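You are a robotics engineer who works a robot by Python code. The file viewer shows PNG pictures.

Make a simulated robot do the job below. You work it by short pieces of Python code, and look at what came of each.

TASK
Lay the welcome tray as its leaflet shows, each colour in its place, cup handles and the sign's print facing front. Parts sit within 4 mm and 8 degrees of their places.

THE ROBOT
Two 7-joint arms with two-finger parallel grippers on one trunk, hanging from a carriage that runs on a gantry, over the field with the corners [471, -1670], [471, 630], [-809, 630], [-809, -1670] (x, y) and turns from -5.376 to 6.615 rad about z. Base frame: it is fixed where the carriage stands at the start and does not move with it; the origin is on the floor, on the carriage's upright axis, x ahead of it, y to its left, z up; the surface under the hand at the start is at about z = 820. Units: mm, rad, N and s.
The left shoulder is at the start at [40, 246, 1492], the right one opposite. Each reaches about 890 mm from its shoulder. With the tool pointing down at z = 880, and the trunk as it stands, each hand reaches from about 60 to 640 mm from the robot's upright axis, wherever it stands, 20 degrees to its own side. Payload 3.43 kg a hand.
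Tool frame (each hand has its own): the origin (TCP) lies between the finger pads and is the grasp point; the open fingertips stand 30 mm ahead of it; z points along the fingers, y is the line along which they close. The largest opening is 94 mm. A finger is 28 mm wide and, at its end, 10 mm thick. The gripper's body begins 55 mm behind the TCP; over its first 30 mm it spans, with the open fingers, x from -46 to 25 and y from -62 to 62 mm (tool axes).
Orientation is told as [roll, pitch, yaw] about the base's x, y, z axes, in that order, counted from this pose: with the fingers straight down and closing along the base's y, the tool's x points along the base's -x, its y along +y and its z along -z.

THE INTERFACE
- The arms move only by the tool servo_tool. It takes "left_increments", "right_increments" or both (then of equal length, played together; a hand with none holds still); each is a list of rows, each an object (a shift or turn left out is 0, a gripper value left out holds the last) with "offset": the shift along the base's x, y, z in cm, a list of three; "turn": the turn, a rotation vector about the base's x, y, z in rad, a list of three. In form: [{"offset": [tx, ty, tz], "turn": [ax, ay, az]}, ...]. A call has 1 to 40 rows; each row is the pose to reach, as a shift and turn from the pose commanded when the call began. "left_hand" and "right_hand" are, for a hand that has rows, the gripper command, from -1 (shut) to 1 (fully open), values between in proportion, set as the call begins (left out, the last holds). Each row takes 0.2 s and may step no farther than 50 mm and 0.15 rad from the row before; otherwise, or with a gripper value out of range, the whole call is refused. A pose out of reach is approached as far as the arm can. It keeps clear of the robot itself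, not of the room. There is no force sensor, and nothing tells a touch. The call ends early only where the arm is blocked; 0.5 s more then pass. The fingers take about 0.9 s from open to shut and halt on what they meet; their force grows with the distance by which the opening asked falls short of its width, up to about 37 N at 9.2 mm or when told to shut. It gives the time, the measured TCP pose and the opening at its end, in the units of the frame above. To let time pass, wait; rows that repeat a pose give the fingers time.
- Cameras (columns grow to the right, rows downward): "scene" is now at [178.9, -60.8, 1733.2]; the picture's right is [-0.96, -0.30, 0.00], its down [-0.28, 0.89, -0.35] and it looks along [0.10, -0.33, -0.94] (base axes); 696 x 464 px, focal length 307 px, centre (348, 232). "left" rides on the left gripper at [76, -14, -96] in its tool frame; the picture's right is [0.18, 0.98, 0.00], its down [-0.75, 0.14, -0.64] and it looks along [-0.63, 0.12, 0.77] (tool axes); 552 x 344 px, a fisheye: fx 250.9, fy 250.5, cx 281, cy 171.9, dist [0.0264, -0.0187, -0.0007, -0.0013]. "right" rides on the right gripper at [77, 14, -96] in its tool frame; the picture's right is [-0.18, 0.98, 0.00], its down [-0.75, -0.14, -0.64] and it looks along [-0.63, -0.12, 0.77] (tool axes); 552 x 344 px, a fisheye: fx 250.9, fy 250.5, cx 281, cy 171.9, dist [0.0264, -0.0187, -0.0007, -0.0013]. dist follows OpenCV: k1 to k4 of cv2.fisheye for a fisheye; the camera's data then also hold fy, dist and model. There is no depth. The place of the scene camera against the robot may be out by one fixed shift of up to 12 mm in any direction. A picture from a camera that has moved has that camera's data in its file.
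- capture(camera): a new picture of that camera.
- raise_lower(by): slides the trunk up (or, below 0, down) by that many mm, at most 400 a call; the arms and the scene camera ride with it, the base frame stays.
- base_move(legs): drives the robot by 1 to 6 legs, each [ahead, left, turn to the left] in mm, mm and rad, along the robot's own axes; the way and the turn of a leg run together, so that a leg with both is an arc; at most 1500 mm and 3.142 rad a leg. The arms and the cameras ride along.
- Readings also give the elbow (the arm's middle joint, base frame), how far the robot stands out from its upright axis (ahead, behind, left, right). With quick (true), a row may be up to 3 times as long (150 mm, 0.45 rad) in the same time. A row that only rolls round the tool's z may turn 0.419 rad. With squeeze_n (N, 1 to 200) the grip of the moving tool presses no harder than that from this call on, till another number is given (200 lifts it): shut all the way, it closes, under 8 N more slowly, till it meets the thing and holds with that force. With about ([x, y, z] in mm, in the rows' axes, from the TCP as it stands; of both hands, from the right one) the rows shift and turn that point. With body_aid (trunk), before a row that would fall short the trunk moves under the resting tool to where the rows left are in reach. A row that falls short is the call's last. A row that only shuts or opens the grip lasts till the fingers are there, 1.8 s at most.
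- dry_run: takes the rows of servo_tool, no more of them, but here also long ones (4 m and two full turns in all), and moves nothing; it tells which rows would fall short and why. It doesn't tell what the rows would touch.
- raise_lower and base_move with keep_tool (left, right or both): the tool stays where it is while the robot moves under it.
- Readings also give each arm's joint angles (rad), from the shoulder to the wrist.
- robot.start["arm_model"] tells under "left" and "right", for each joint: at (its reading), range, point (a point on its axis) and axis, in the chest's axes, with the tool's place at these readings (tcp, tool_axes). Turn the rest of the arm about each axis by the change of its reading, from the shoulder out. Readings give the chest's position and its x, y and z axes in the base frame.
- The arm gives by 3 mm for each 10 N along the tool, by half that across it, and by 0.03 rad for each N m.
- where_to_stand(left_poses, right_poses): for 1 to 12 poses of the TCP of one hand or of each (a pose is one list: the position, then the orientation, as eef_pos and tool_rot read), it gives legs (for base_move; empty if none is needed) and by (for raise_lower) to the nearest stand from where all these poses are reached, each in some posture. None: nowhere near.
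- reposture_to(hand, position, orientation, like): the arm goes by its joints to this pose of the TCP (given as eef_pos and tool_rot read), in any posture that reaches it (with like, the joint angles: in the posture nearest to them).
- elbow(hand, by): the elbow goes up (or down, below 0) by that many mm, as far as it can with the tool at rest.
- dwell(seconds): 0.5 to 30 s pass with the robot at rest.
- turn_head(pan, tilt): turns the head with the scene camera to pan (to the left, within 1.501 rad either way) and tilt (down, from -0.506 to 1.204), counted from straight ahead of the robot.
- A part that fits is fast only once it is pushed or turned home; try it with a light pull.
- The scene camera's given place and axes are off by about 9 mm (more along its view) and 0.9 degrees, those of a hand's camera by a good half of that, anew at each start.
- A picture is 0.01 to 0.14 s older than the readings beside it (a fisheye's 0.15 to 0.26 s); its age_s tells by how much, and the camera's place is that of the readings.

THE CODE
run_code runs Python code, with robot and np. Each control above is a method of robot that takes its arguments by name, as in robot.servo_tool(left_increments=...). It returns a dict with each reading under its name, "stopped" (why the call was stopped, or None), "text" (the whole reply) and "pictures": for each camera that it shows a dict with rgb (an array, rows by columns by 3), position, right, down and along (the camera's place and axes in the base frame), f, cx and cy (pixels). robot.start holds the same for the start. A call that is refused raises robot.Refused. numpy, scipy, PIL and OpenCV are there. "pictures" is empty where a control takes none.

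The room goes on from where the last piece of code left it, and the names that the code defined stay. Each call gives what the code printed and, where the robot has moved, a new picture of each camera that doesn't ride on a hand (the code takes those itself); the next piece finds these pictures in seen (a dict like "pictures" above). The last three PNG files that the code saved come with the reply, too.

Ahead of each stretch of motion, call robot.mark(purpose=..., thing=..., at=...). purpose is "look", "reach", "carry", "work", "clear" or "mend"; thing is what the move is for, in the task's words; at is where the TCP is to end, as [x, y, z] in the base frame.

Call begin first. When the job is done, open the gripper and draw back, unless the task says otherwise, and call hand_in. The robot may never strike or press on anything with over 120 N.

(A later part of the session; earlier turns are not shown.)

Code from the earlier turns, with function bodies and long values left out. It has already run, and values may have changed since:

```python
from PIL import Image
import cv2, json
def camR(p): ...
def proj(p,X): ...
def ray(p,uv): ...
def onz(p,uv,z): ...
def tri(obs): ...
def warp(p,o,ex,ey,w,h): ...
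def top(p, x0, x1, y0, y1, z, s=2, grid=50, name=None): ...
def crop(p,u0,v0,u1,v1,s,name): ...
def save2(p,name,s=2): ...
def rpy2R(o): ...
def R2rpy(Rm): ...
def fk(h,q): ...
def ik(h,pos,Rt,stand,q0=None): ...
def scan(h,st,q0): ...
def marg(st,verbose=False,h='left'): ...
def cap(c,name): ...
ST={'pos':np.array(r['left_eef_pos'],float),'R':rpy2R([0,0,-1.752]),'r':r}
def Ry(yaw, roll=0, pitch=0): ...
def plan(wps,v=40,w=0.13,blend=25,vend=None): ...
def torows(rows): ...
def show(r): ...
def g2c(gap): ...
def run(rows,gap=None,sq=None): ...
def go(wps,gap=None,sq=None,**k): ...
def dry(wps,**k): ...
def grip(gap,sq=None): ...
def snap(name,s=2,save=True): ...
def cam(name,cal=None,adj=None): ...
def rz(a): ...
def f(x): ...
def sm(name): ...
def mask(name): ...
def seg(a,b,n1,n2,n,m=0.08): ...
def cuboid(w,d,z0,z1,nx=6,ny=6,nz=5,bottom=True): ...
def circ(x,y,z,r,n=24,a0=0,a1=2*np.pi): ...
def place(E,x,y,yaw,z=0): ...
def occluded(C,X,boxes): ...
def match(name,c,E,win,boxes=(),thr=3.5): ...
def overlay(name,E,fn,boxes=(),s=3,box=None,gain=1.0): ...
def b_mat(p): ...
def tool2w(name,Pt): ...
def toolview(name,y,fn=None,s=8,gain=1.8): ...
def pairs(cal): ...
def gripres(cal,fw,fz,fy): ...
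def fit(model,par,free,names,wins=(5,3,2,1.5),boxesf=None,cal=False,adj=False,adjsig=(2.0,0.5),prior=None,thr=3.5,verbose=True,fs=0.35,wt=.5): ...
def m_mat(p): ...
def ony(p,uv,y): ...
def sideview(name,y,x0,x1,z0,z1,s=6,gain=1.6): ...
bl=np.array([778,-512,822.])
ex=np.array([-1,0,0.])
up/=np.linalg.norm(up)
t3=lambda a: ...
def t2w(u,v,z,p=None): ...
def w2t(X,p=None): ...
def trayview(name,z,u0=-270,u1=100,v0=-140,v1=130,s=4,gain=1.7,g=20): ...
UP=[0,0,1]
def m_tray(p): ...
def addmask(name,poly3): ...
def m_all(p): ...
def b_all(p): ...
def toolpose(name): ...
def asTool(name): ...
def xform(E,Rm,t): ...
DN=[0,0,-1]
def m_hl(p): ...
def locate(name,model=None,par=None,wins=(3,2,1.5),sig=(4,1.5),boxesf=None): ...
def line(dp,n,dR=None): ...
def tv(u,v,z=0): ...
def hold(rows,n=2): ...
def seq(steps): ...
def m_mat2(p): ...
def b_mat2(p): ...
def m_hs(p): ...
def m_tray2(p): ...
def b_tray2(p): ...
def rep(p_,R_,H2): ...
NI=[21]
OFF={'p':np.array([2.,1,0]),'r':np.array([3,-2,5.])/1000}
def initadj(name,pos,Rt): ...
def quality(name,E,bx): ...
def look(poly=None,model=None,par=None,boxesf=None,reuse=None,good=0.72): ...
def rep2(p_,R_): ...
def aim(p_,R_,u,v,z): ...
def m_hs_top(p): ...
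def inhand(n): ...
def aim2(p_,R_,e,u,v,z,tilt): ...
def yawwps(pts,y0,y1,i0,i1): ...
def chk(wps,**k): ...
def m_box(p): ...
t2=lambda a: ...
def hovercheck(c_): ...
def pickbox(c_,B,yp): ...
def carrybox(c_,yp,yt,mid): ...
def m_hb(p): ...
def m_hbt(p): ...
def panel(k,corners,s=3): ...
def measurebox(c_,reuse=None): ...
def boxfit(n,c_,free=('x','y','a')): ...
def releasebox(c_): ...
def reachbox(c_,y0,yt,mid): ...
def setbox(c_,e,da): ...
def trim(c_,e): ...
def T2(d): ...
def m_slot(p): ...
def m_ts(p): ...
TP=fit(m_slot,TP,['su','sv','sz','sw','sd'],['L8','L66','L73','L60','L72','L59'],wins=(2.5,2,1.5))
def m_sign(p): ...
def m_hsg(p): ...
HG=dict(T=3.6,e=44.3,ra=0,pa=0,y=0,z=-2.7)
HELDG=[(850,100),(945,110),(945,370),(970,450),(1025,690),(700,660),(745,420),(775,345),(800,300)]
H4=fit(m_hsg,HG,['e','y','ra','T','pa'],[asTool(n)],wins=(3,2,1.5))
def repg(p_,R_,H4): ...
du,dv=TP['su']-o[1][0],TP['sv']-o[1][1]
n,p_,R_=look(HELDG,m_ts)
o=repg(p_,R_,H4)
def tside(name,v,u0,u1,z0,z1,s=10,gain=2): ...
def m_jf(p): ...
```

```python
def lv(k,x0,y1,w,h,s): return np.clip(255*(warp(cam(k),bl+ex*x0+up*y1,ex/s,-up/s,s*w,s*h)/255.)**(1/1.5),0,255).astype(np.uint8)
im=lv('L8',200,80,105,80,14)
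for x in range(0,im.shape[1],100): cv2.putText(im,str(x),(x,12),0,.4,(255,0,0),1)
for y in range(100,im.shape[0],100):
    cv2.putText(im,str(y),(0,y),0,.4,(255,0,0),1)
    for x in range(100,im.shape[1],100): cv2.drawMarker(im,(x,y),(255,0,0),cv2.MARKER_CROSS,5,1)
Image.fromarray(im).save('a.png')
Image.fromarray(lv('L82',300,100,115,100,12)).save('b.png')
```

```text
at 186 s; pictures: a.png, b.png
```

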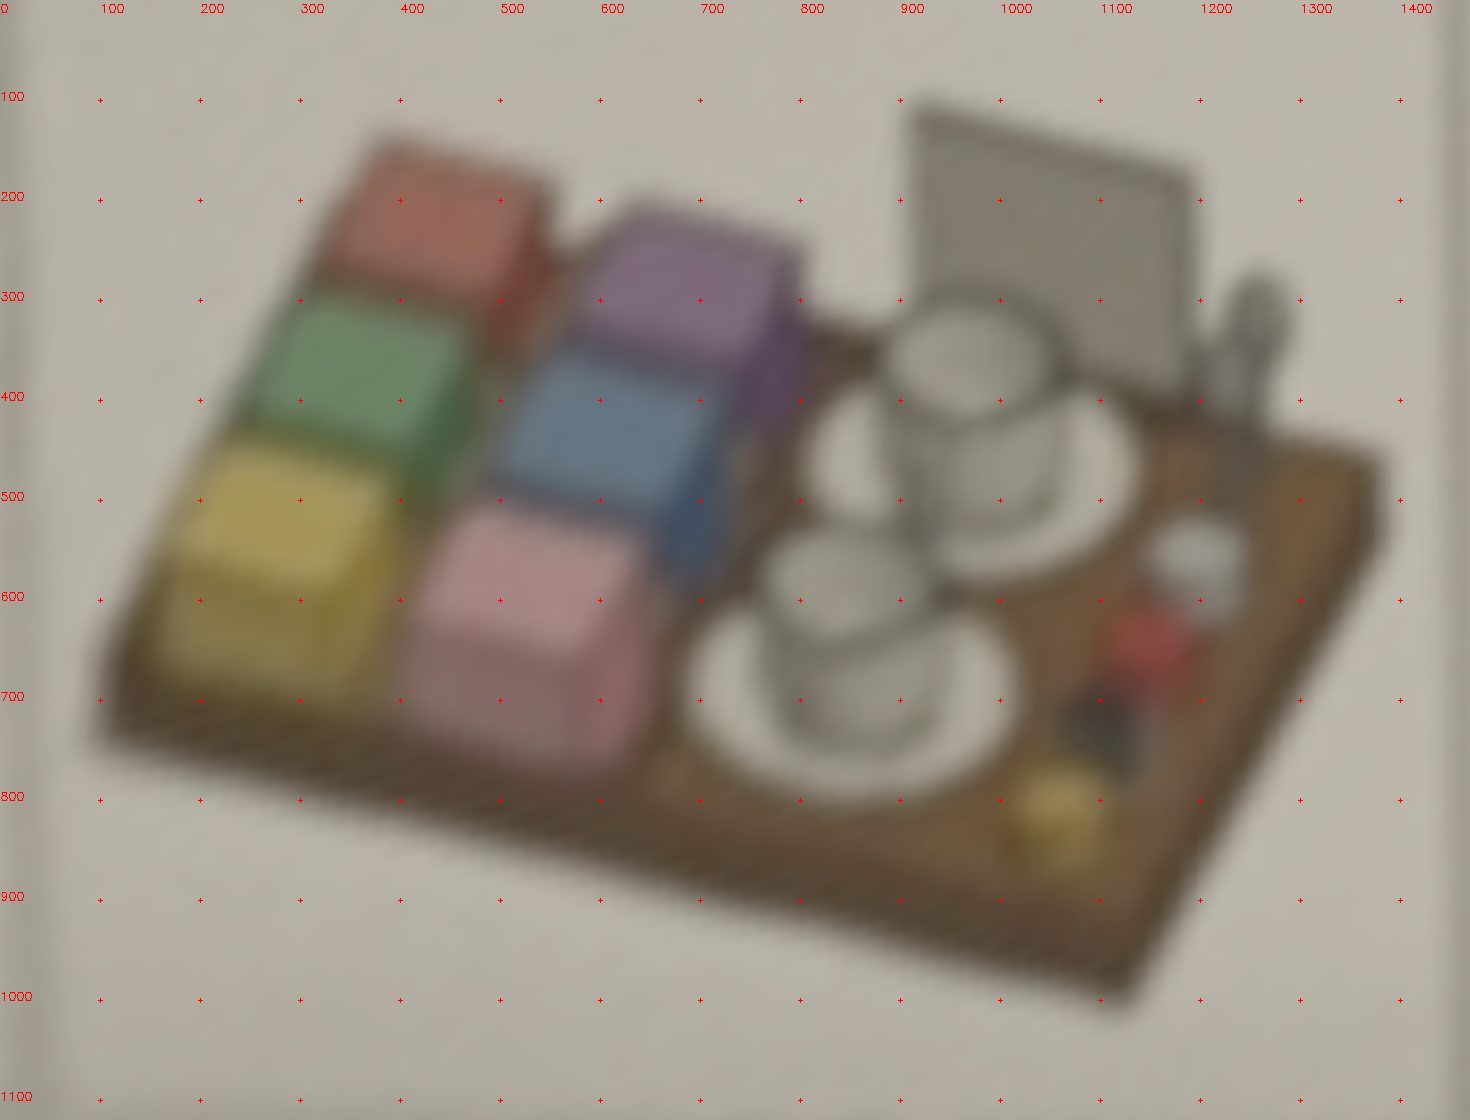

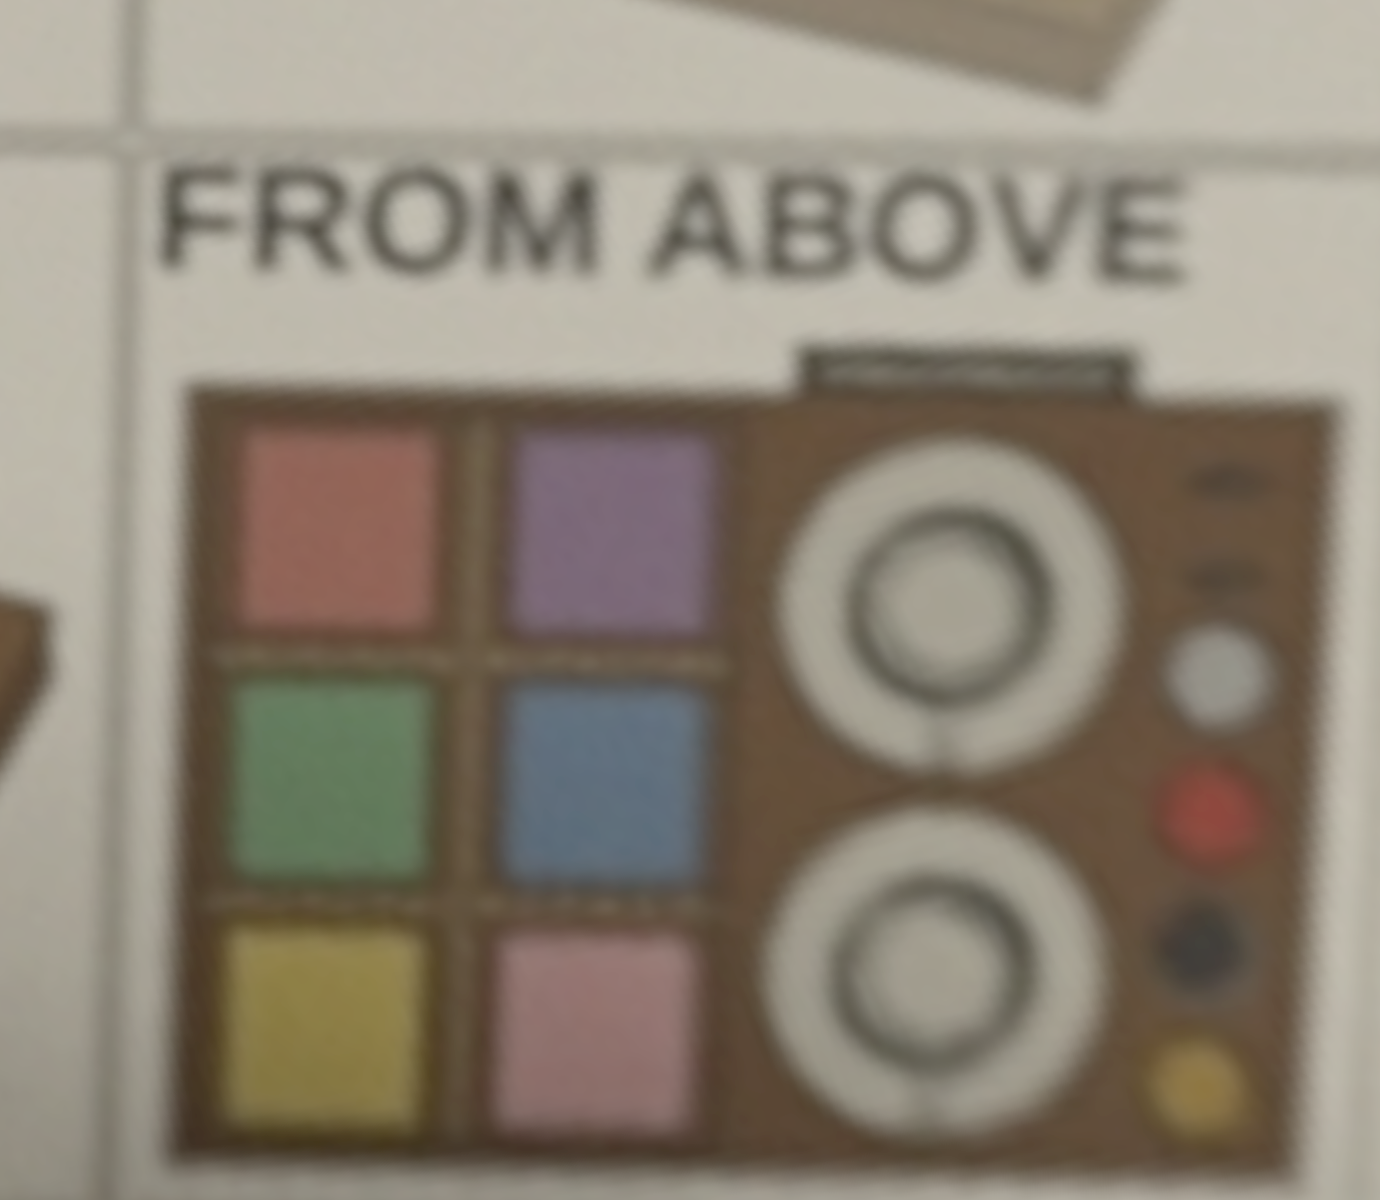

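```python
Hm=cv2.getPerspectiveTransform(np.float32([(188,385),(1338,402),(1298,1177),(167,1166)]),np.float32([(87.2,-120.4),(-253.3,-120.4),(-253.3,120.4),(87.2,120.4)]))
for k,uv in dict(red=(339,529),purple=(614,533),green=(331,780),blue=(605,784),yellow=(323,1028),pink=(596,1032),sau1=(952,607),sau2=(935,972),j1=(1220,676),j4=(1196,1088),sign=(966,373),sp1=(1228,482),sp2=(1224,578)).items(): print(k,cv2.perspectiveTransform(np.float32([[uv]]),Hm)[0,0])
P3=np.array([(87.2,120.4,821),(-253.3,120.4,821),(-253.3,-120.4,851.5),(-253.3,-120.4,821),(68.7,-105.3,892),(12,-105.3,892),(-12,-105.3,892),(-68.7,-105.3,892),(-68.7,105.5,892),(-12,105.5,892),(12,105.5,892),(68.7,105.5,892)])
P2=np.array([(88,752),(1128,1022),(1388,450),(1390,535),(380,130),(558,172),(630,197),(810,240),(590,662),(412,615),(330,592),(158,548)])
Am=np.linalg.lstsq(np.c_[P3,np.ones(len(P3))],P2,rcond=None)[0]; print(np.c_[P3,np.ones(len(P3))]@Am-P2,Am)
for nm,(u,v),uv in [('signL',(-99.2,-128),(910,97)),('signR',(-187.8,-128),(1196,167)),('jar1',(-221,-36),(1200,555)),('jar4',(-221,90),(1060,803)),('cup1',(-140,-56),(968,355)),('cup2',(-140,56),(845,585)),('sau2',(-140,56),(852,692)),('spoon',(-221,-94.7),(1258,270))]:
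    b=np.array([u,v,0,1])@Am; print(nm,(uv[1]-b[1])/Am[2,1])
```

```text
red [ 41.5 -77.3]
purple [-39.9 -77.2]
green [41.6 -0.2]
blue [-39.9  -0. ]
yellow [41.8 76.8]
pink [-39.9  77.1]
sau1 [-141.2  -55.9]
sau2 [-140.8   57.2]
j1 [-222.2  -35.8]
j4 [-221.1   92.7]
sign [-142.3 -127.6]
sp1 [-221.7  -95.5]
sp2 [-221.9  -66. ]
[[-3.2 -0.2]
 [ 5.  -3.8]
 [ 0.9  6.2]
 [-2.4  0.5]
 [ 3.4 -0.9]
 [-0.   1.5]
 [ 1.9 -4.7]
 [-3.6 -3.4]
 [-6.5 -2.8]
 [-3.1 -0.2]
 [ 5.   4.1]
 [ 2.5  3.7]] [[  -3.1   -0.8]
 [  -1.1    2. ]
 [   0.    -2.6]
 [ 446.2 2714.4]]
signL 937.3619850807225
signR 937.1008487435075
jar1 868.826378169098
jar4 870.5829656662639
cup1 905.9354641175668
cup2 903.823623358272
sau2 862.6917448841454
spoon 933.1515058593512
at 186 s; pictures: none, as the robot has not moved
```

```python
def cyl(x,y,z0,z1,r,C,n=28):
    """top circle, visible bottom arc and the two outlines as seen from C"""
    E=[circ(x,y,z1,r,n)]; d=np.array([C[0]-x,C[1]-y]); D=np.linalg.norm(d); a=np.arctan2(d[1],d[0])
    if D>r*1.5:
        h=np.arccos(r/D); E.append(circ(x,y,z0,r,10,a-h*.8,a+h*.8))
        for sg in(-1,1): E.append(seg([x+r*np.cos(a+sg*h),y+r*np.sin(a+sg*h),z0],[x+r*np.cos(a+sg*h),y+r*np.sin(a+sg*h),z1],UP,UP,6,.15))
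    return np.vstack(E)
JP=dict(white_x=155.5,white_y=-168,red_x=-18.5,red_y=-176,amber_x=-79,amber_y=-203,black_x=-187,black_y=-190,jz=864,jr=14)
def m_jars(p): return np.vstack([circ(p[k+'_x'],p[k+'_y'],p['jz'],p['jr'],24) for k in['white','red','amber','black']])
c=cam('S3'); print(onz(cam('L57'),t2((1022,395)),864),onz(cam('L75'),t2((143,384)),864))
JP=fit(m_jars,JP,[k for k in JP if not k.startswith('black')],['L48','L49','L57','L62','L66','L70','L75'],wins=(4,3,2,1.5))
overlay('L57',m_jars(JP),'a.png',s=4,box=(230,130,552,230))
```

```text
[-182.9 -193.9  864. ] [-185.5 -190.9  864. ]
L48 40 / 48 med px 0.21 [ 1.2  4.3 -0.2  1.5  0.6 -0.2]
L49 66 / 72 med px 0.25 [-0.1  3.9 -2.9  1.7 -0.5 -0.6]
L57 74 / 96 med px 0.76 [-0.3 -0.3  0.9  1.4 -0.4 -0.2]
L62 4 / 8 med px 1.12 [-3.3  4.3  1.8  1.3 -0.9 -0.1]
L66 43 / 43 med px 0.30 [ 0.7  0.4  3.   1.5 -0.5  1.6]
L70 24 / 24 med px 0.54 [ 3.   1.3  1.1  0.9  1.  -0.8]
L75 67 / 72 med px 0.42 [-2.9  1.8  6.5  2.4  1.5 -0.2]
{'white_x': 154.9, 'white_y': -167.2, 'red_x': -15.4, 'red_y': -181.0, 'amber_x': -78.9, 'amber_y': -205.2, 'jz': 865.6, 'jr': 15.2}
at 186 s; pictures: a.png
```

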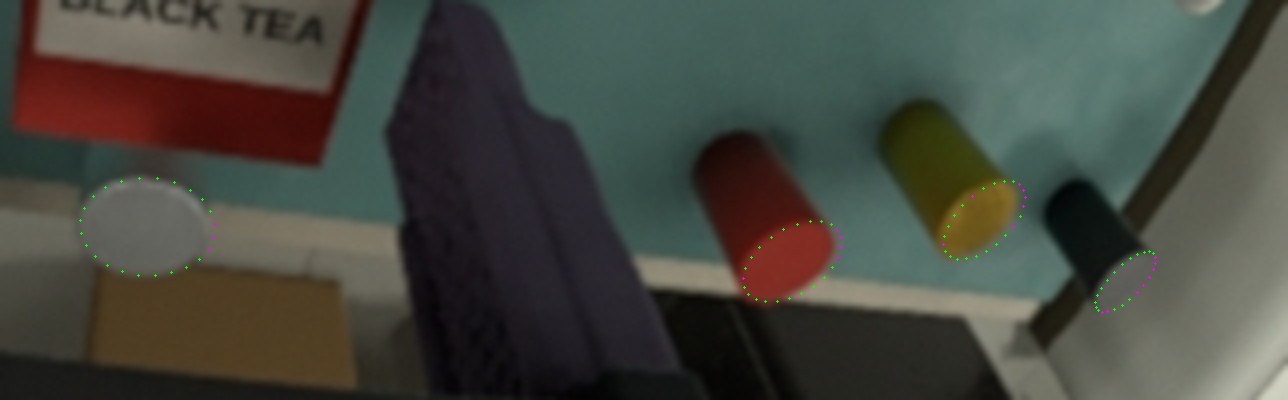

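```python
p0=ST['pos'].copy(); X=np.array([JP['white_x'],JP['white_y'],0]); yJ=np.pi/2+TP['ta']
wp=yawwps([(p0+[0,0,50],22),([380,-350,975],40),([230,-240,925],38),(X+[12,-12,908],30),(X+[0,0,903],20)],2.889,yJ,1,3)
ok=chk(wp+[(X+[0,0,883],None),(X+[0,0,903],None),([250,-240,930],None),(t2w(TP['uh'],TP['vh'],925),None),(t2w(TP['uh'],TP['vh'],886),None)],w=.14); print(ok); assert ok
robot.mark(purpose="clear",thing="sign",at=(p0+[0,0,50]).round().tolist())
grip(46)
robot.mark(purpose="reach",thing="white jar",at=(X+[0,0,883]).round().tolist())
run(hold(plan(wp,w=.14),1))
def jarcheck(k,free=('x','y')):
    n='L%d'%NI[0]; NI[0]+=1; snap(n,save=False); initadj(n,ST['pos'],ST['R']); C=cam(n)['position']
    J=dict(x=JP[k+'_x'],y=JP[k+'_y'],z1=JP['jz'],z0=825.8,r=JP['jr'])
    m=lambda p:cyl(p['x'],p['y'],p['z0'],p['z1'],p['r'],C)
    J=fit(m,J,['x','y'],[n],wins=(8,5,3)); J=fit(m,J,list(free),[n],wins=(2,1.5)); qv=quality(n,m(J),()); print('q %.2f'%qv)
    overlay(n,m(J),'a.png',s=4,box=(150,30,420,230),gain=1.3); return J,qv
J,qv=jarcheck('white',('x','y','r','z1'))
```

```text
True
t 186.5 pos [431.5, -404.6, 938.7] rot [0.0, -0.001, 2.887] gap 46.4 | err [-2.5 -0.1 -0.3] [ 0.  1. -1.] | q [1.42, 1.59, -2.03, 1.66, -0.97, -0.04, -0.02] cz 1386.3 
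t 190.2 pos [151.8, -164.9, 904.5] rot [0.0, -0.001, 1.324] gap 46.4 | err [-3.1  2.3  1.5] [ 1. -0.  2.] | q [0.94, 1.25, -2.16, 2.42, -0.64, -0.94, -0.91] cz 1388.7 
L83 44 / 50 med px 0.26 [1.4 2.1 0.7 1.5 0.4 1. ]
{'x': 158.2, 'y': -166.7}
L83 44 / 50 med px 0.30 [1.4 2.1 0.7 1.5 0.4 1. ]
{'x': 157.9, 'y': -169.6, 'r': 14.6, 'z1': 870.5}
q 0.50
at 190 s; pictures: scene, a.png
```

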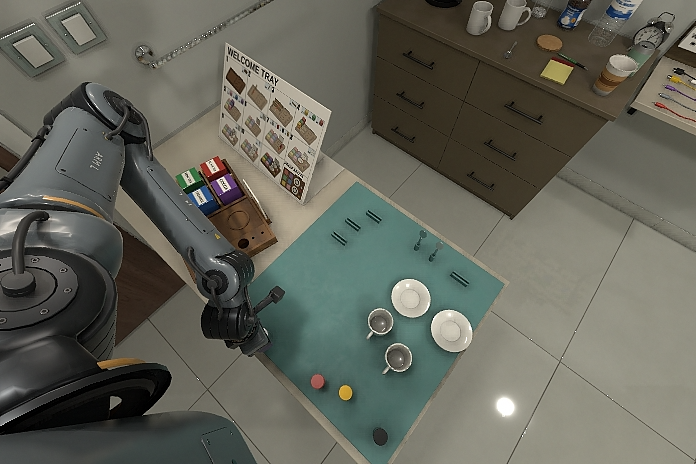

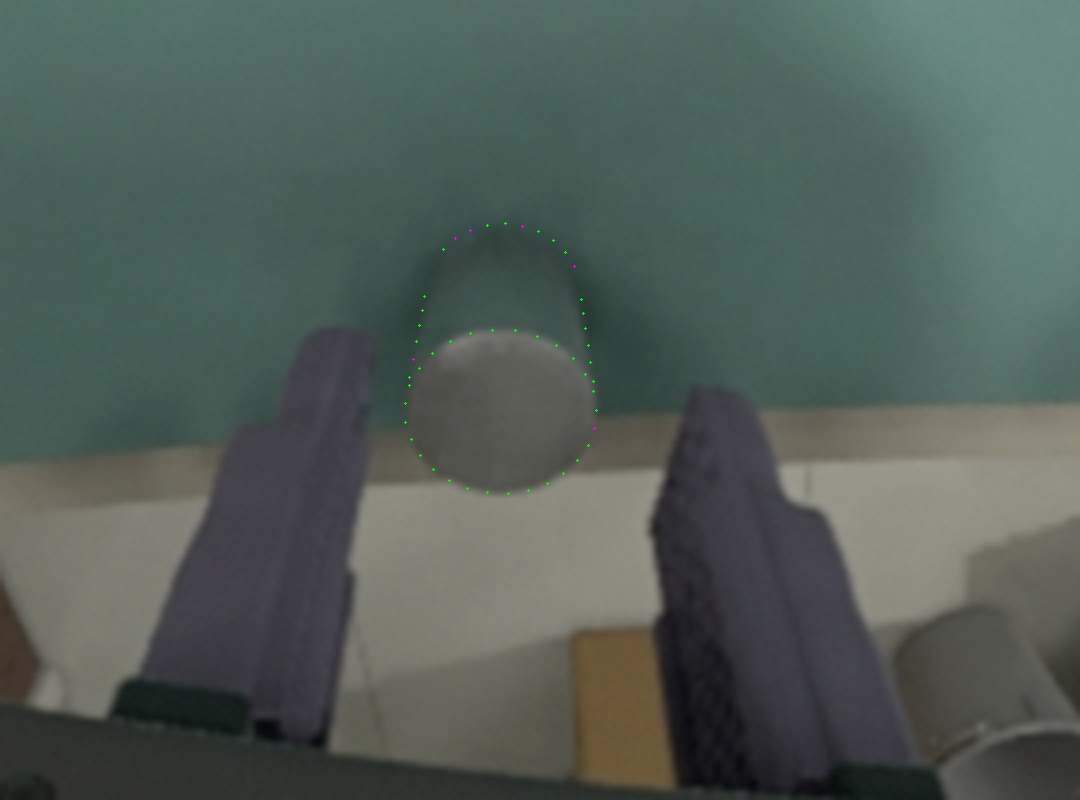

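```python
go([([158,-168,883.5],None,12)])
grip(0,sq=25); n='L%d'%NI[0]; NI[0]+=1; snap(n,save=False); print(ST['r']['left_finger_gap'])
CT=cam('LT',None,np.zeros(6))['position']
def m_hj(p):
    r=p['r']; E=circ(p['x'],p['y'],p['z'],r,48); k=np.abs(E[:,1]-p['y'])<r*.85; E=E[k]; E[:,8]=-1; E[:,11]=-1
    B_=circ(p['x']+p['dx'],p['y'],p['z']+p['h'],r,12,-1.0,0.8); B_[:,8]=-1; B_[:,11]=-1
    return np.vstack([E,B_])
HJ=dict(x=0,y=0,z=17,r=14.7,h=41,dx=0)
H6=fit(m_hj,HJ,['x','y','z','h'],[asTool(n)],wins=(6,3,2,1.5)); overlay(n+'t',m_hj(H6),'a.png',s=6,box=(200,50,370,220),gain=1.5)
```

```text
t 191.3 pos [156.1, -166.8, 883.3] rot [0.0, -0.001, 1.324] gap 46.4 | err [-1.9  1.2 -0.2] [ 1. -0.  2.] | q [0.9, 1.24, -2.17, 2.36, -0.55, -0.92, -0.99] cz 1388.7 
t 192.9 pos [156.2, -166.7, 883.3] rot [0.002, -0.001, 1.324] gap 28.3 | err [-1.8  1.3 -0.2] [1. 2. 2.] | q [0.9, 1.24, -2.17, 2.36, -0.55, -0.92, -0.99] cz 1388.7 
28.3
L84t 34 / 42 med px 0.08 
{'x': 1.4, 'y': -0.2, 'z': 12.9, 'h': 43.3}
at 193 s; pictures: scene, a.png
```

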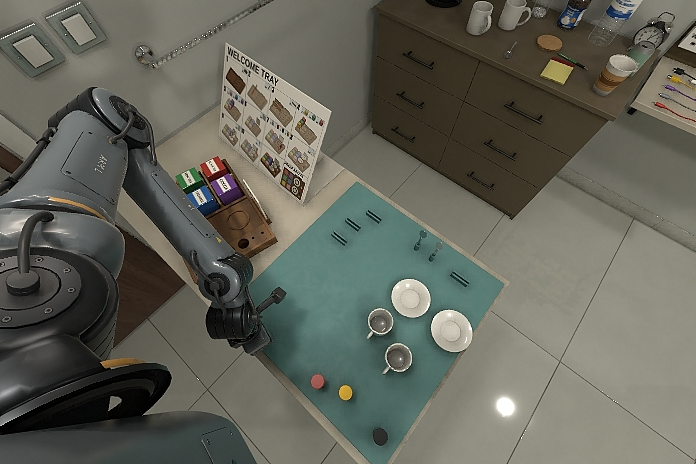

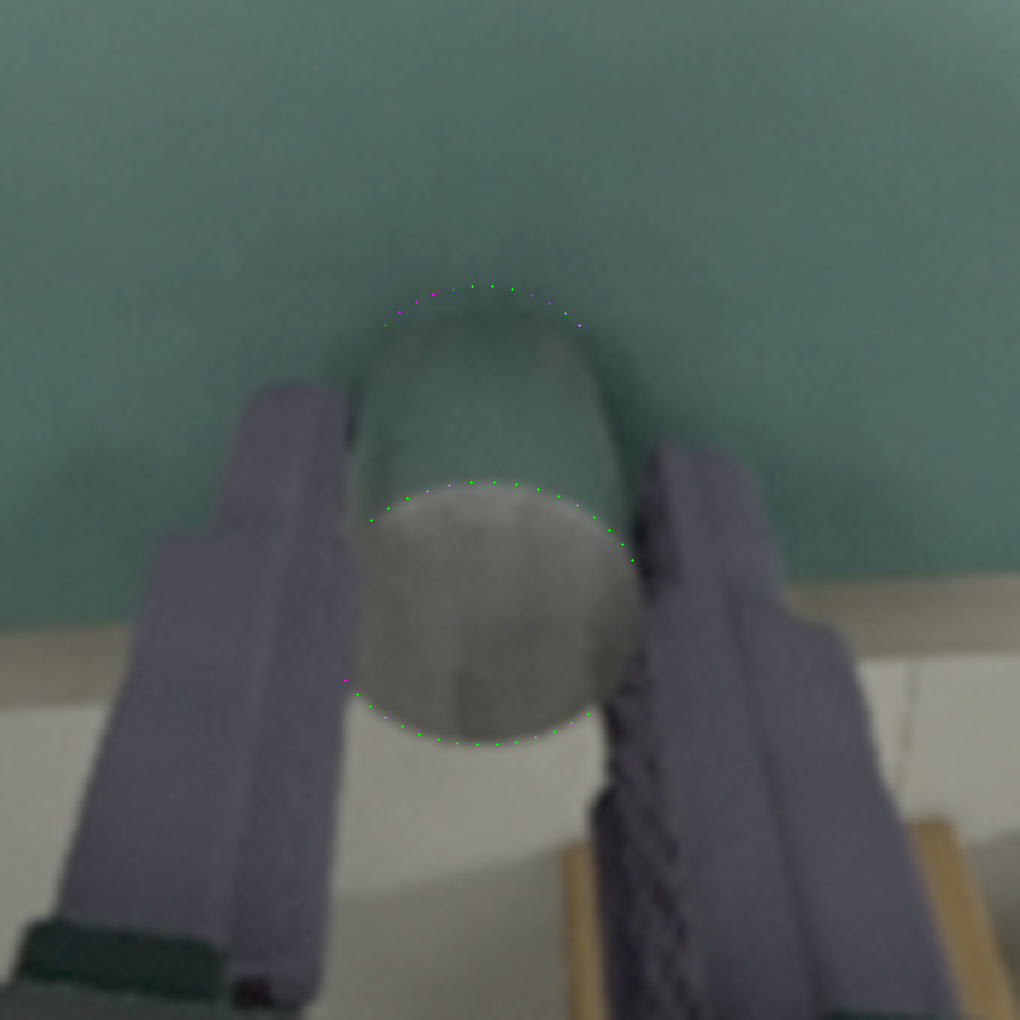

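```python
HOLE={k:(TP['uh'],TP['vh']+i*TP['dv']) for i,k in enumerate(['white','red','black','amber'])}
def carryjar(k,mid,o):
    robot.mark(purpose="carry",thing=k+" jar",at=t2w(*HOLE[k],887).round().tolist())
    p0=ST['pos'].copy(); tg=t2w(*HOLE[k],0)-o*[1,1,0]
    wp=[(p0+[0,0,20],None,15)]+[(m,Ry(yJ),42) for m in mid]+[(tg+[-10,0,943],Ry(yJ),40),(tg+[0,0,915],Ry(yJ),18)]
    assert chk(wp); run(hold(plan(wp),1)); OFF['p']=o.copy(); OFF['r']=np.zeros(3)
HELDJ=[(760,270),(930,290),(1000,370),(1110,690),(600,640),(680,380)]
carryjar('white',[[250,-235,935]],np.array([1.0,0,0]))
n,p_,R_=look(HELDJ,m_tray2,good=.68)
overlay(n,m_tray2(TP),'a.png',b_tray2(TP),s=2,gain=1.3); overlay(n+'t' if asTool(n) else n,m_hj(H6),'b.png',s=7,box=(210,60,360,200),gain=1.5)
```

```text
t 195.6 pos [379.3, -299.5, 914.9] rot [0.002, -0.001, 1.324] gap 28.3 | err [-1.8 -1.6 -0.1] [1. 2. 2.] | q [1.08, 1.74, -1.93, 1.99, -0.76, -0.23, -1.5] cz 1385.1 
L85 q 0.50 tool [ 380.3 -299.   914.6] rp [ 0.  -0.2] yaw 1.3285 | -cmd [-0.8 -1.1 -0.4] [0.2 0.  6.7]
at 196 s; pictures: scene, a.png, b.png
```

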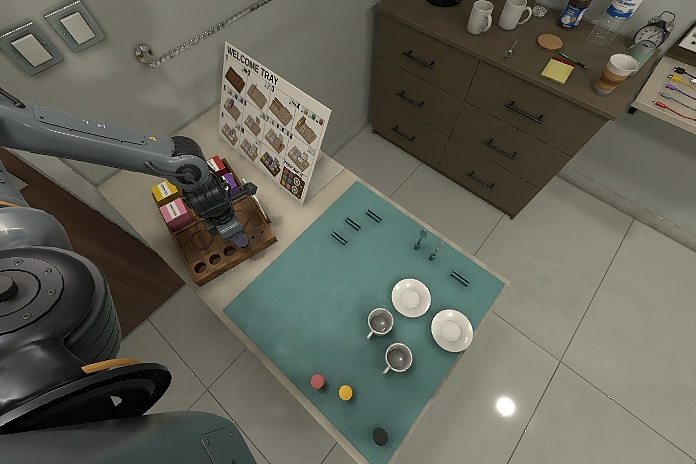

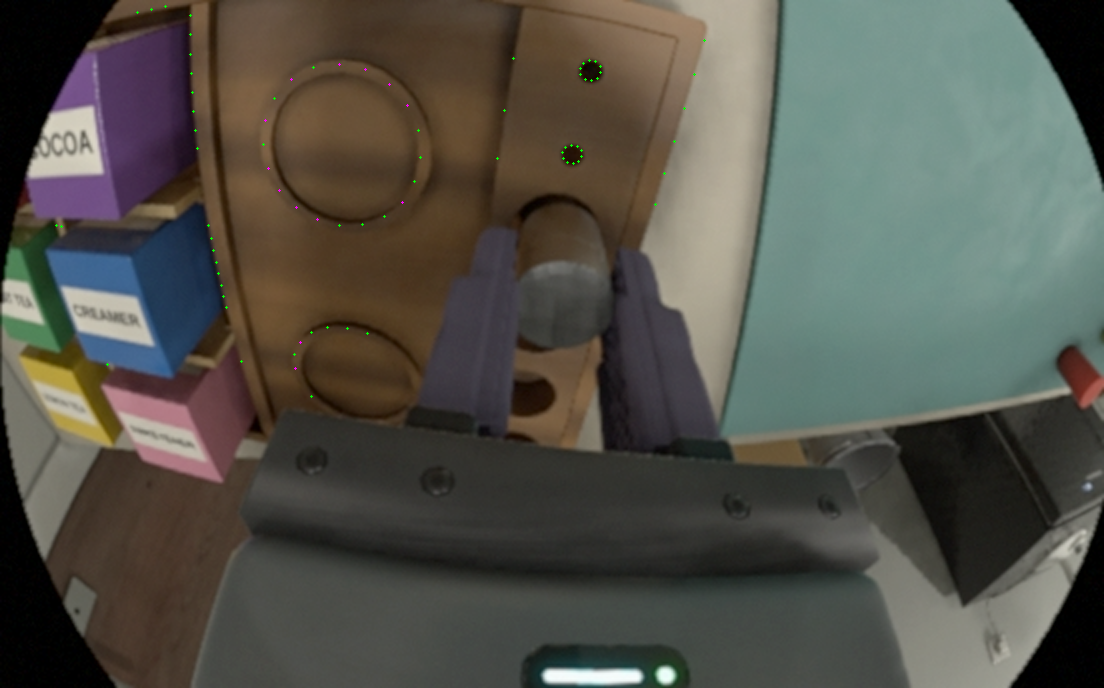

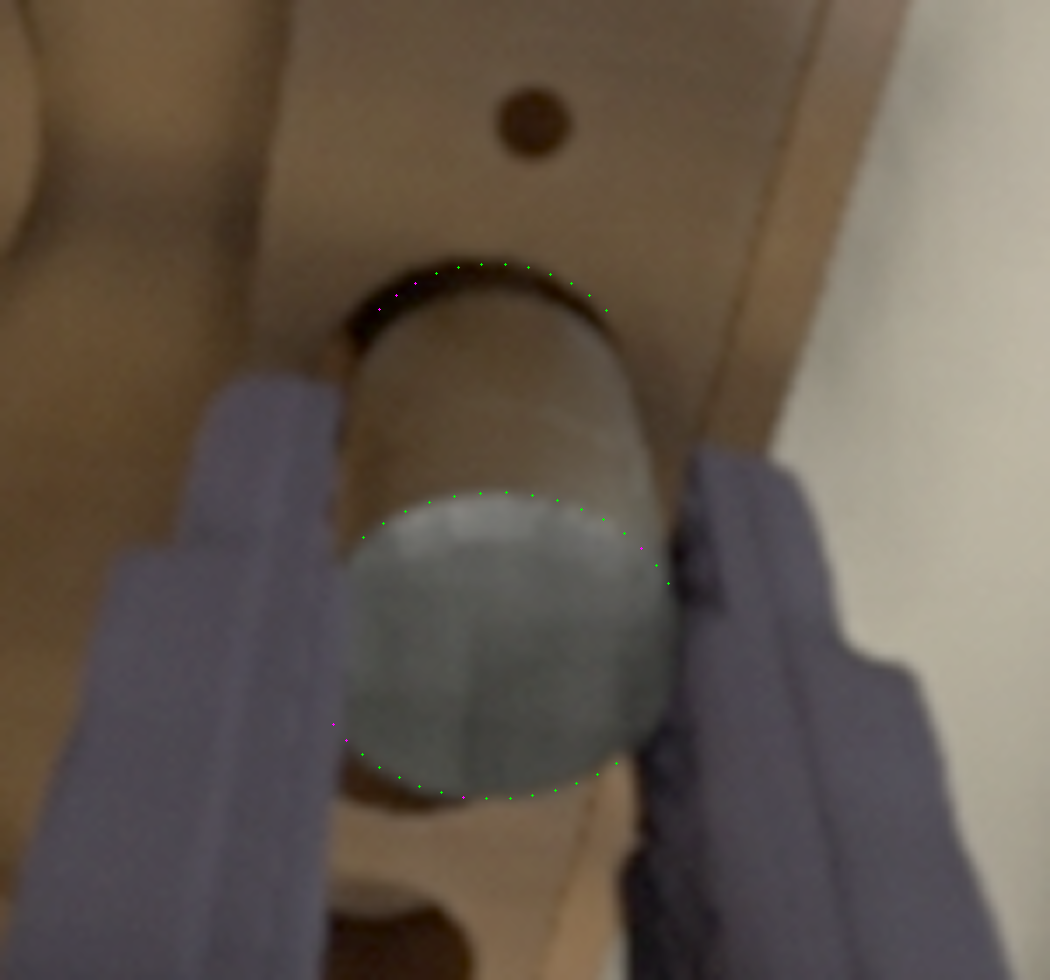

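```python
def m_hj(p):
    r=p['r']; E=circ(p['x'],p['y'],p['z'],r,48); E=E[HJK]
    xb=p['x']+p['dx']; B_=circ(xb,p['y'],p['zb'],p['rb'],20,-1.25,0.95); L_=[]
    for ang in(-1.62,1.2):
        L_.append(seg([p['x']+r*np.cos(ang),p['y']+r*np.sin(ang),p['z']],[xb+p['rb']*np.cos(ang),p['y']+p['rb']*np.sin(ang),p['zb']],DN,DN,8,.1)[3:])
    E=np.vstack([E,B_]+L_[1:]); E[:,8]=-1; E[:,11]=-1; return E
t_=np.linspace(0,2*np.pi,48,endpoint=False); HJK=np.abs(np.sin(t_))<.83
HJ=dict(x=0.5,y=0,z=14,r=14.8,zb=57.5,rb=13.3,dx=0)
H6=fit(m_hj,HJ,['x','y','z','r','rb'],[n+'t'],wins=(2,1.5,1.5)); overlay(n+'t',m_hj(H6),'b.png',s=7,box=(210,60,360,200),gain=1.5)
Image.fromarray(trayview(n,851.6,-250,-190,-105,-25,s=10,g=5)).save('a.png')
print(w2t(p_+R_@[H6['x'],H6['y'],57.5]),HOLE['white'])
```

```text
L85t 50 / 55 med px 0.13 
{'x': -1.8, 'y': 0.3, 'z': 17.2, 'r': 15.3, 'rb': 14.3}
[-222.8  -35.6  857.1] (np.float64(-221.0758210279685), np.float64(-35.88207356508774))
at 196 s; pictures: b.png, a.png
```

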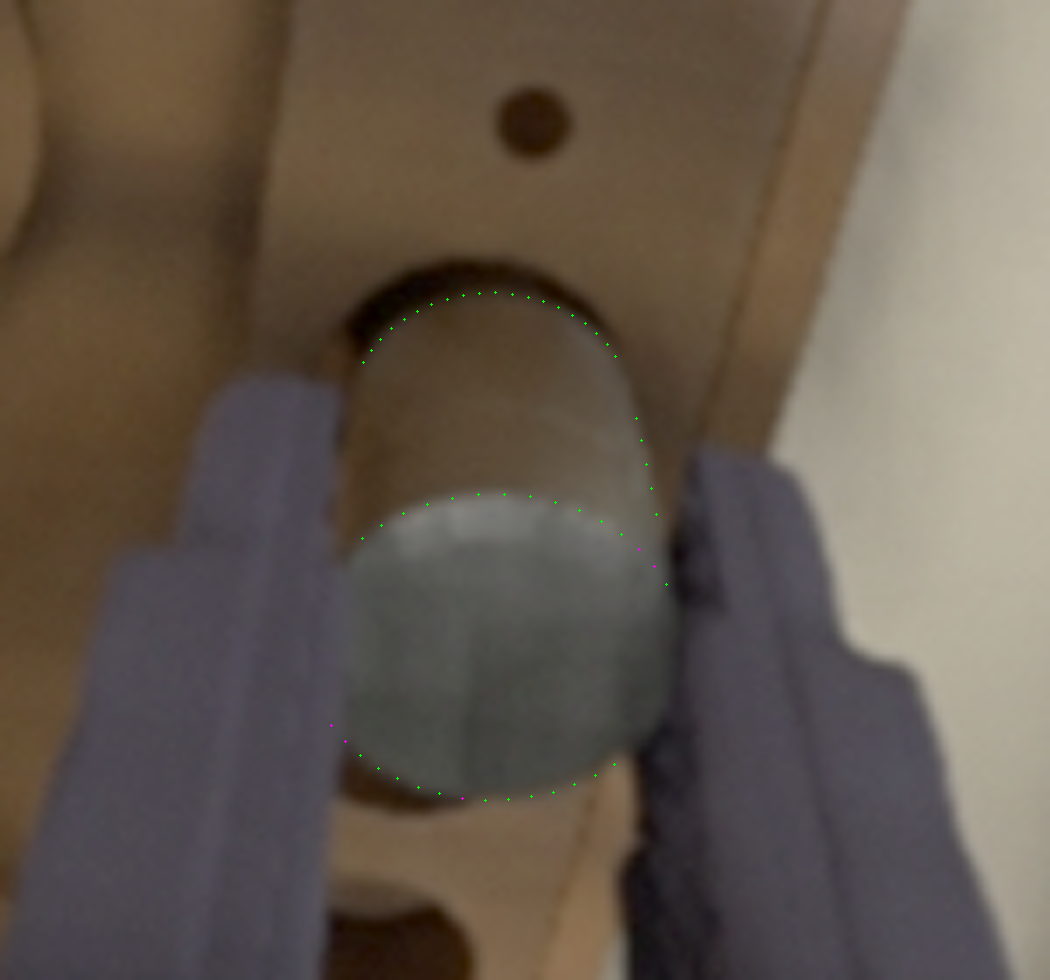

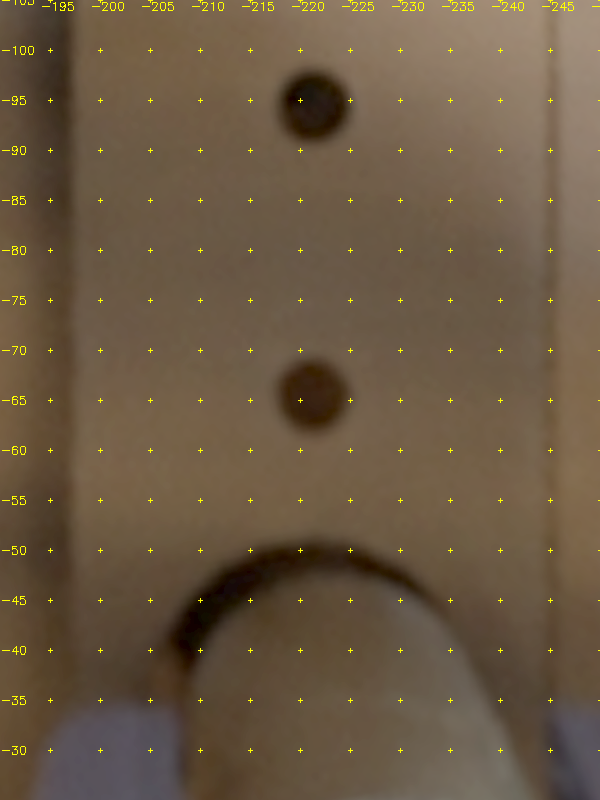

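```python
def m_ring(p):
    E=[]
    for sg in(-1,1):
        for r in(p['r1'],p['r2']): E.append(circ(p['uring'],sg*p['vring'],p['zr'],r,24))
    return place(np.vstack(E),p['tx'],p['ty'],p['ta'])
TP.update(r1=28.7,r2=32.3,uring=-141,zr=848.5)
TP=fit(m_ring,TP,['uring','vring','r1','r2','zr'],['L85','L78','L82','L69','L65','L15','L9','L10'],wins=(2,1.5,1.5),thr=2.5)
_mt=m_tray
NR=len(_mt(TP))
def m_tray3(p):
    E=m_tray2(p); uv=w2t(E[:,:3],p); d=np.hypot(uv[:,0]+139.5,np.abs(uv[:,1])-55.9)
    return np.vstack([E[d>36],m_ring(p)])
def footat(p_,R_,H6,k):
    f=w2t(p_+R_@[H6['x'],H6['y'],H6['zb']]); print('foot',f,'off %.1f %.1f'%(f[0]-HOLE[k][0],f[1]-HOLE[k][1])); return f
H6['y']=0.1
n,p_,R_=look(HELDJ,m_tray3,reuse='L85',good=.6); f=footat(p_,R_,H6,'white')
run(hold(seq([(tv(HOLE['white'][0]-f[0],HOLE['white'][1]-f[1],853.4-f[2]),2)]),2))
n,p_,R_=look(HELDJ,m_tray3,good=.6); f=footat(p_,R_,H6,'white')
Image.fromarray(trayview(n,851.6,-250,-190,-80,-20,s=12,g=5)).save('a.png')
```

```text
L85 59 / 66 med px 0.28 [-0.7 -1.4  6.9  1.9 -0.9 -0.9]
L78 80 / 96 med px 0.26 [ 3.3 -3.5  3.5  2.1 -0.2  0.4]
L82 83 / 96 med px 0.17 [ 0.7 -0.7  5.   2.9 -1.3  0.5]
L69 46 / 54 med px 0.23 [ 0.8 -1.3  2.1  2.1 -0.3  0. ]
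L65 52 / 61 med px 0.30 [ 1.7 -6.2  4.   1.1 -0.3  0.2]
L15 60 / 78 med px 0.32 [ 1.1 -1.8  5.4  1.5 -1.2 -1.1]
L9 79 / 96 med px 0.23 [ 0.7 -0.9  2.1  0.3 -0.2 -0.3]
L10 80 / 96 med px 0.23 [ 0.4 -0.6 -1.6  0.  -0.   0.6]
{'uring': -141.1, 'vring': 56.0, 'r1': 28.7, 'r2': 32.8, 'zr': 850.1}
L85 q 0.70 tool [ 380.5 -299.1  914.7] rp [1.  0.6] yaw 1.3264 | -cmd [-0.6 -1.3 -0.3] [-0.4  1.1  4.6]
foot [-222.5  -35.7  857.2] off -1.4 0.1
t 196.5 pos [379.8, -298.8, 911.4] rot [0.002, -0.001, 1.324] gap 28.3 | err [-2.7 -0.4  0.2] [1. 2. 2.] | q [1.08, 1.73, -1.93, 1.98, -0.74, -0.23, -1.5] cz 1385.1 
L86 q 0.68 tool [ 381.4 -299.9  910.7] rp [0.5 1.2] yaw 1.3267 | -cmd [-1.1 -1.6 -0.5] [-1.1  0.8  4.9]
foot [-221.4  -36.3  853.2] off -0.3 -0.4
at 197 s; pictures: scene, a.png
```

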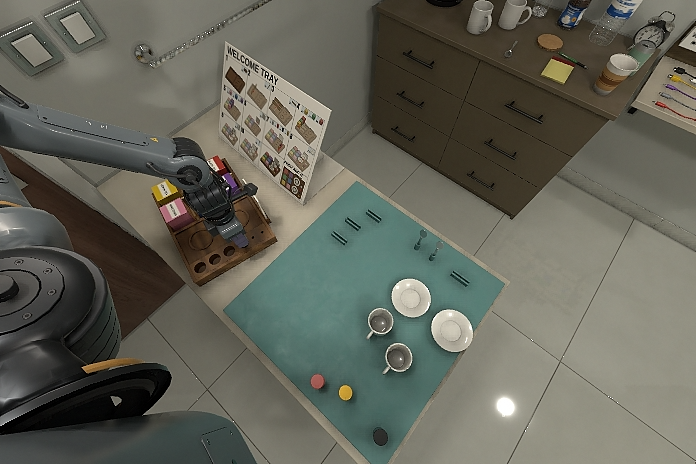

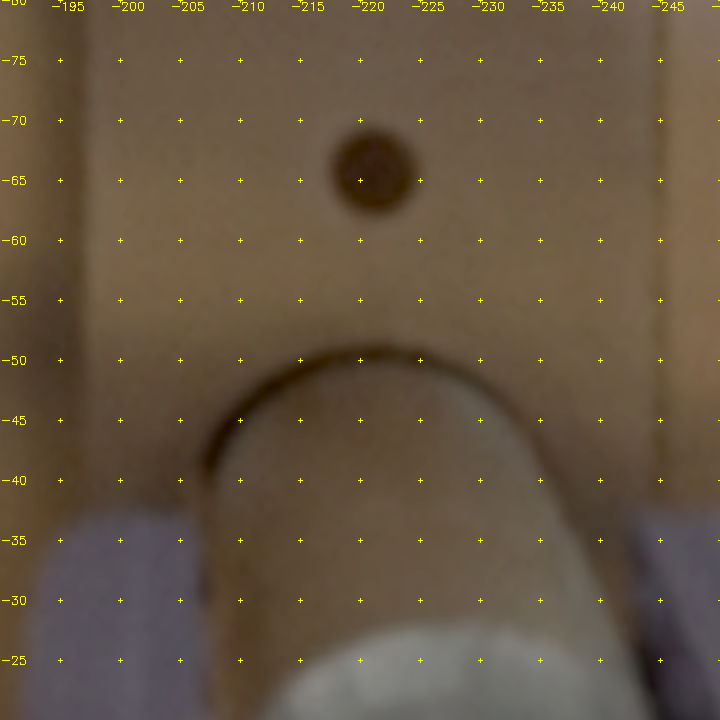

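```python
def jarhand(n):
    Hh=fit(lambda p:m_hj(p)[:HJK.sum()],H6,['x','y'],[asTool(n)],wins=(3,2,1.5),verbose=False); print('in hand dx %.2f dy %.2f'%(Hh['x']-H6['x'],Hh['y']-H6['y'])); return Hh
robot.mark(purpose="work",thing="white jar",at=t2w(*HOLE['white'],886).round().tolist())
run(hold(seq([(tv(0.3,0.3,-1),1),([0,0,-4.5],2)]),2))
n,p_,R_=look(HELDJ,m_tray3,good=.6); f=footat(p_,R_,H6,'white'); Hh=jarhand(n)
if OFF['p'][2]<0.8 and abs(Hh['x']-H6['x'])<.6:
    run(hold(seq([([0,0,835-f[2]],2),([0,0,-7],2)]),2))
    n,p_,R_=look(HELDJ,m_tray3,good=.6); f=footat(p_,R_,H6,'white'); Hh=jarhand(n)
overlay(n,None,'a.png',s=5,box=(190,40,380,220),gain=1.5)
```

```text
t 197.7 pos [380.7, -298.2, 905.6] rot [0.002, -0.001, 1.324] gap 28.3 | err [-2.1 -0.  -0.1] [1. 2. 2.] | q [1.07, 1.72, -1.94, 1.97, -0.72, -0.23, -1.51] cz 1385.1 
L87 q 0.68 tool [ 381.8 -299.3  905.5] rp [ 1.1 -0. ] yaw 1.3266 | -cmd [-1.1 -1.2 -0.2] [0.3 1.1 4.8]
foot [-221.2  -35.6  848. ] off -0.2 0.3
in hand dx -0.02 dy 0.23
t 199.0 pos [381.3, -297.5, 886.2] rot [0.0, -0.001, 1.324] gap 28.3 | err [-1.5  0.7  0.5] [ 1. -0.  2.] | q [1.04, 1.67, -1.97, 1.92, -0.66, -0.23, -1.51] cz 1385.1 
L88 q 0.69 tool [ 382.4 -299.2  885.5] rp [1.  0.3] yaw 1.3255 | -cmd [-0.5 -1.  -0.2] [-0.1  1.1  3.7]
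foot [-220.7  -35.3  828. ] off 0.4 0.6
in hand dx 0.07 dy 0.33
at 199 s; pictures: scene, a.png
```

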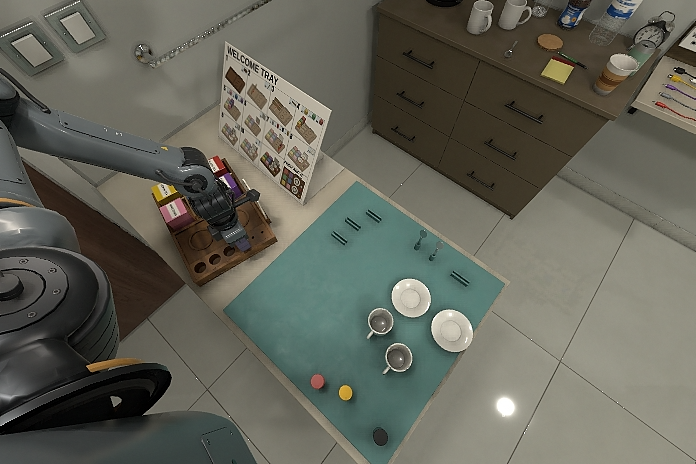

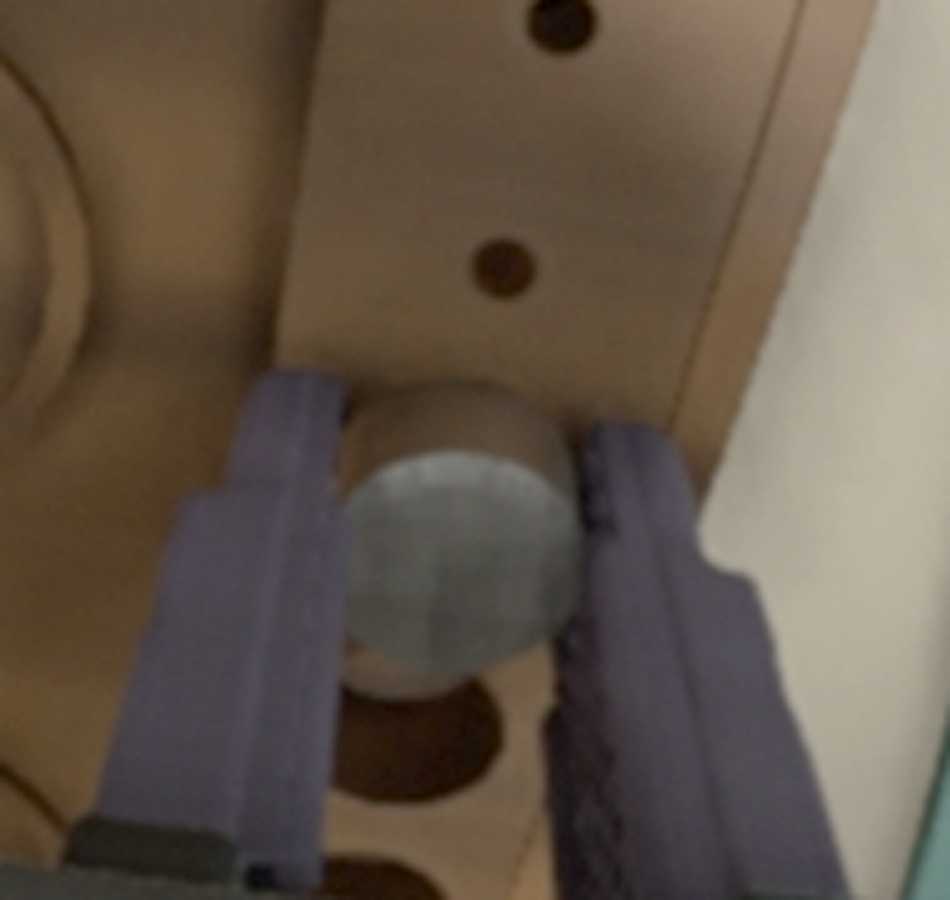

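```python
run(hold(seq([([0,0,-2.2],1)]),2))
n,p_,R_=look(HELDJ,m_tray3,good=.6); f=footat(p_,R_,H6,'white'); Hh=jarhand(n)
```

```text
t 199.7 pos [381.3, -297.5, 886.2] rot [0.0, -0.001, 1.324] gap 28.5 | err [-1.5  0.7  2.7] [ 1. -0.  2.] | q [1.04, 1.67, -1.97, 1.92, -0.66, -0.23, -1.51] cz 1385.1 
L89 q 0.68 tool [ 382.4 -299.1  885.5] rp [0.7 0.2] yaw 1.3255 | -cmd [-0.4 -1.   1.9] [-0.1  0.7  3.7]
foot [-220.6  -35.2  828. ] off 0.4 0.6
in hand dx 0.06 dy 0.35
at 200 s; pictures: scene
```

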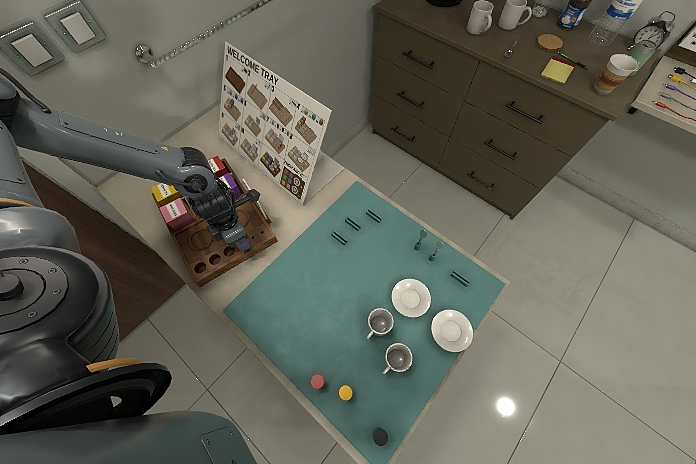

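```python
def reachjar(k,prev,mid):
    p0=ST['pos'].copy(); X=np.array([JP[k+'_x']+1.5,JP[k+'_y']-1,0]); d=np.array(mid[-1][:2])-X[:2]; d/=np.linalg.norm(d)
    wp=[(p0+[0,0,32],None,20)]+[(m,Ry(yJ),43) for m in mid]+[(X+np.r_[d*18,917],Ry(yJ),40),(X+[0,0,906],Ry(yJ),20)]
    assert chk(wp+[(X+[0,0,885],None),(X+[0,0,915],None)])
    robot.mark(purpose="clear",thing=prev+" jar",at=(p0+[0,0,32]).round().tolist())
    run([(p0+[0,0,1],ST['R'])]*2,gap=44)
    if ST['r']['left_finger_gap']<40: grip(44)
    robot.mark(purpose="reach",thing=k+" jar",at=(X+[0,0,885]).round().tolist())
    run(hold(plan(wp),1))
    n='L%d'%NI[0]; NI[0]+=1; snap(n,save=False); initadj(n,ST['pos'],ST['R']); C=cam(n)['position']
    J=dict(x=X[0],y=X[1]); m=lambda p:np.vstack([circ(p['x'],p['y'],866,15.3,32),cyl(p['x'],p['y'],825.8,866,14.4,C)[28:38]])
    J=fit(m,J,['x','y'],[n],wins=(8,5,3,2,1.5)); qv=quality(n,m(J),()); print('q %.2f'%qv)
    overlay(n,m(J),'a.png',s=2,gain=1.3); return J,qv
J,qv=reachjar('red','white',[[300,-300,932],[150,-275,930]])
```

```text
t 200.7 pos [380.7, -297.4, 885.6] rot [0.0, 0.001, 1.325] gap 43.4 | err [-2.1  0.8  1.1] [-1.  0.  3.] | q [1.04, 1.67, -1.97, 1.92, -0.66, -0.23, -1.51] cz 1385.1 
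t 204.3 pos [-15.6, -181.5, 906.1] rot [0.001, -0.001, 1.325] gap 43.4 | err [-1.7  0.5  0.1] [1. 1. 3.] | q [1.15, 0.34, -2.15, 2.26, -1.25, -0.76, 0.27] cz 1389.7 
L90 36 / 42 med px 0.48 [ 0.3 -0.1 -1.3  1.7 -0.3  0.2]
{'x': -10.4, 'y': -181.8}
q 0.47
at 204 s; pictures: scene, a.png
```

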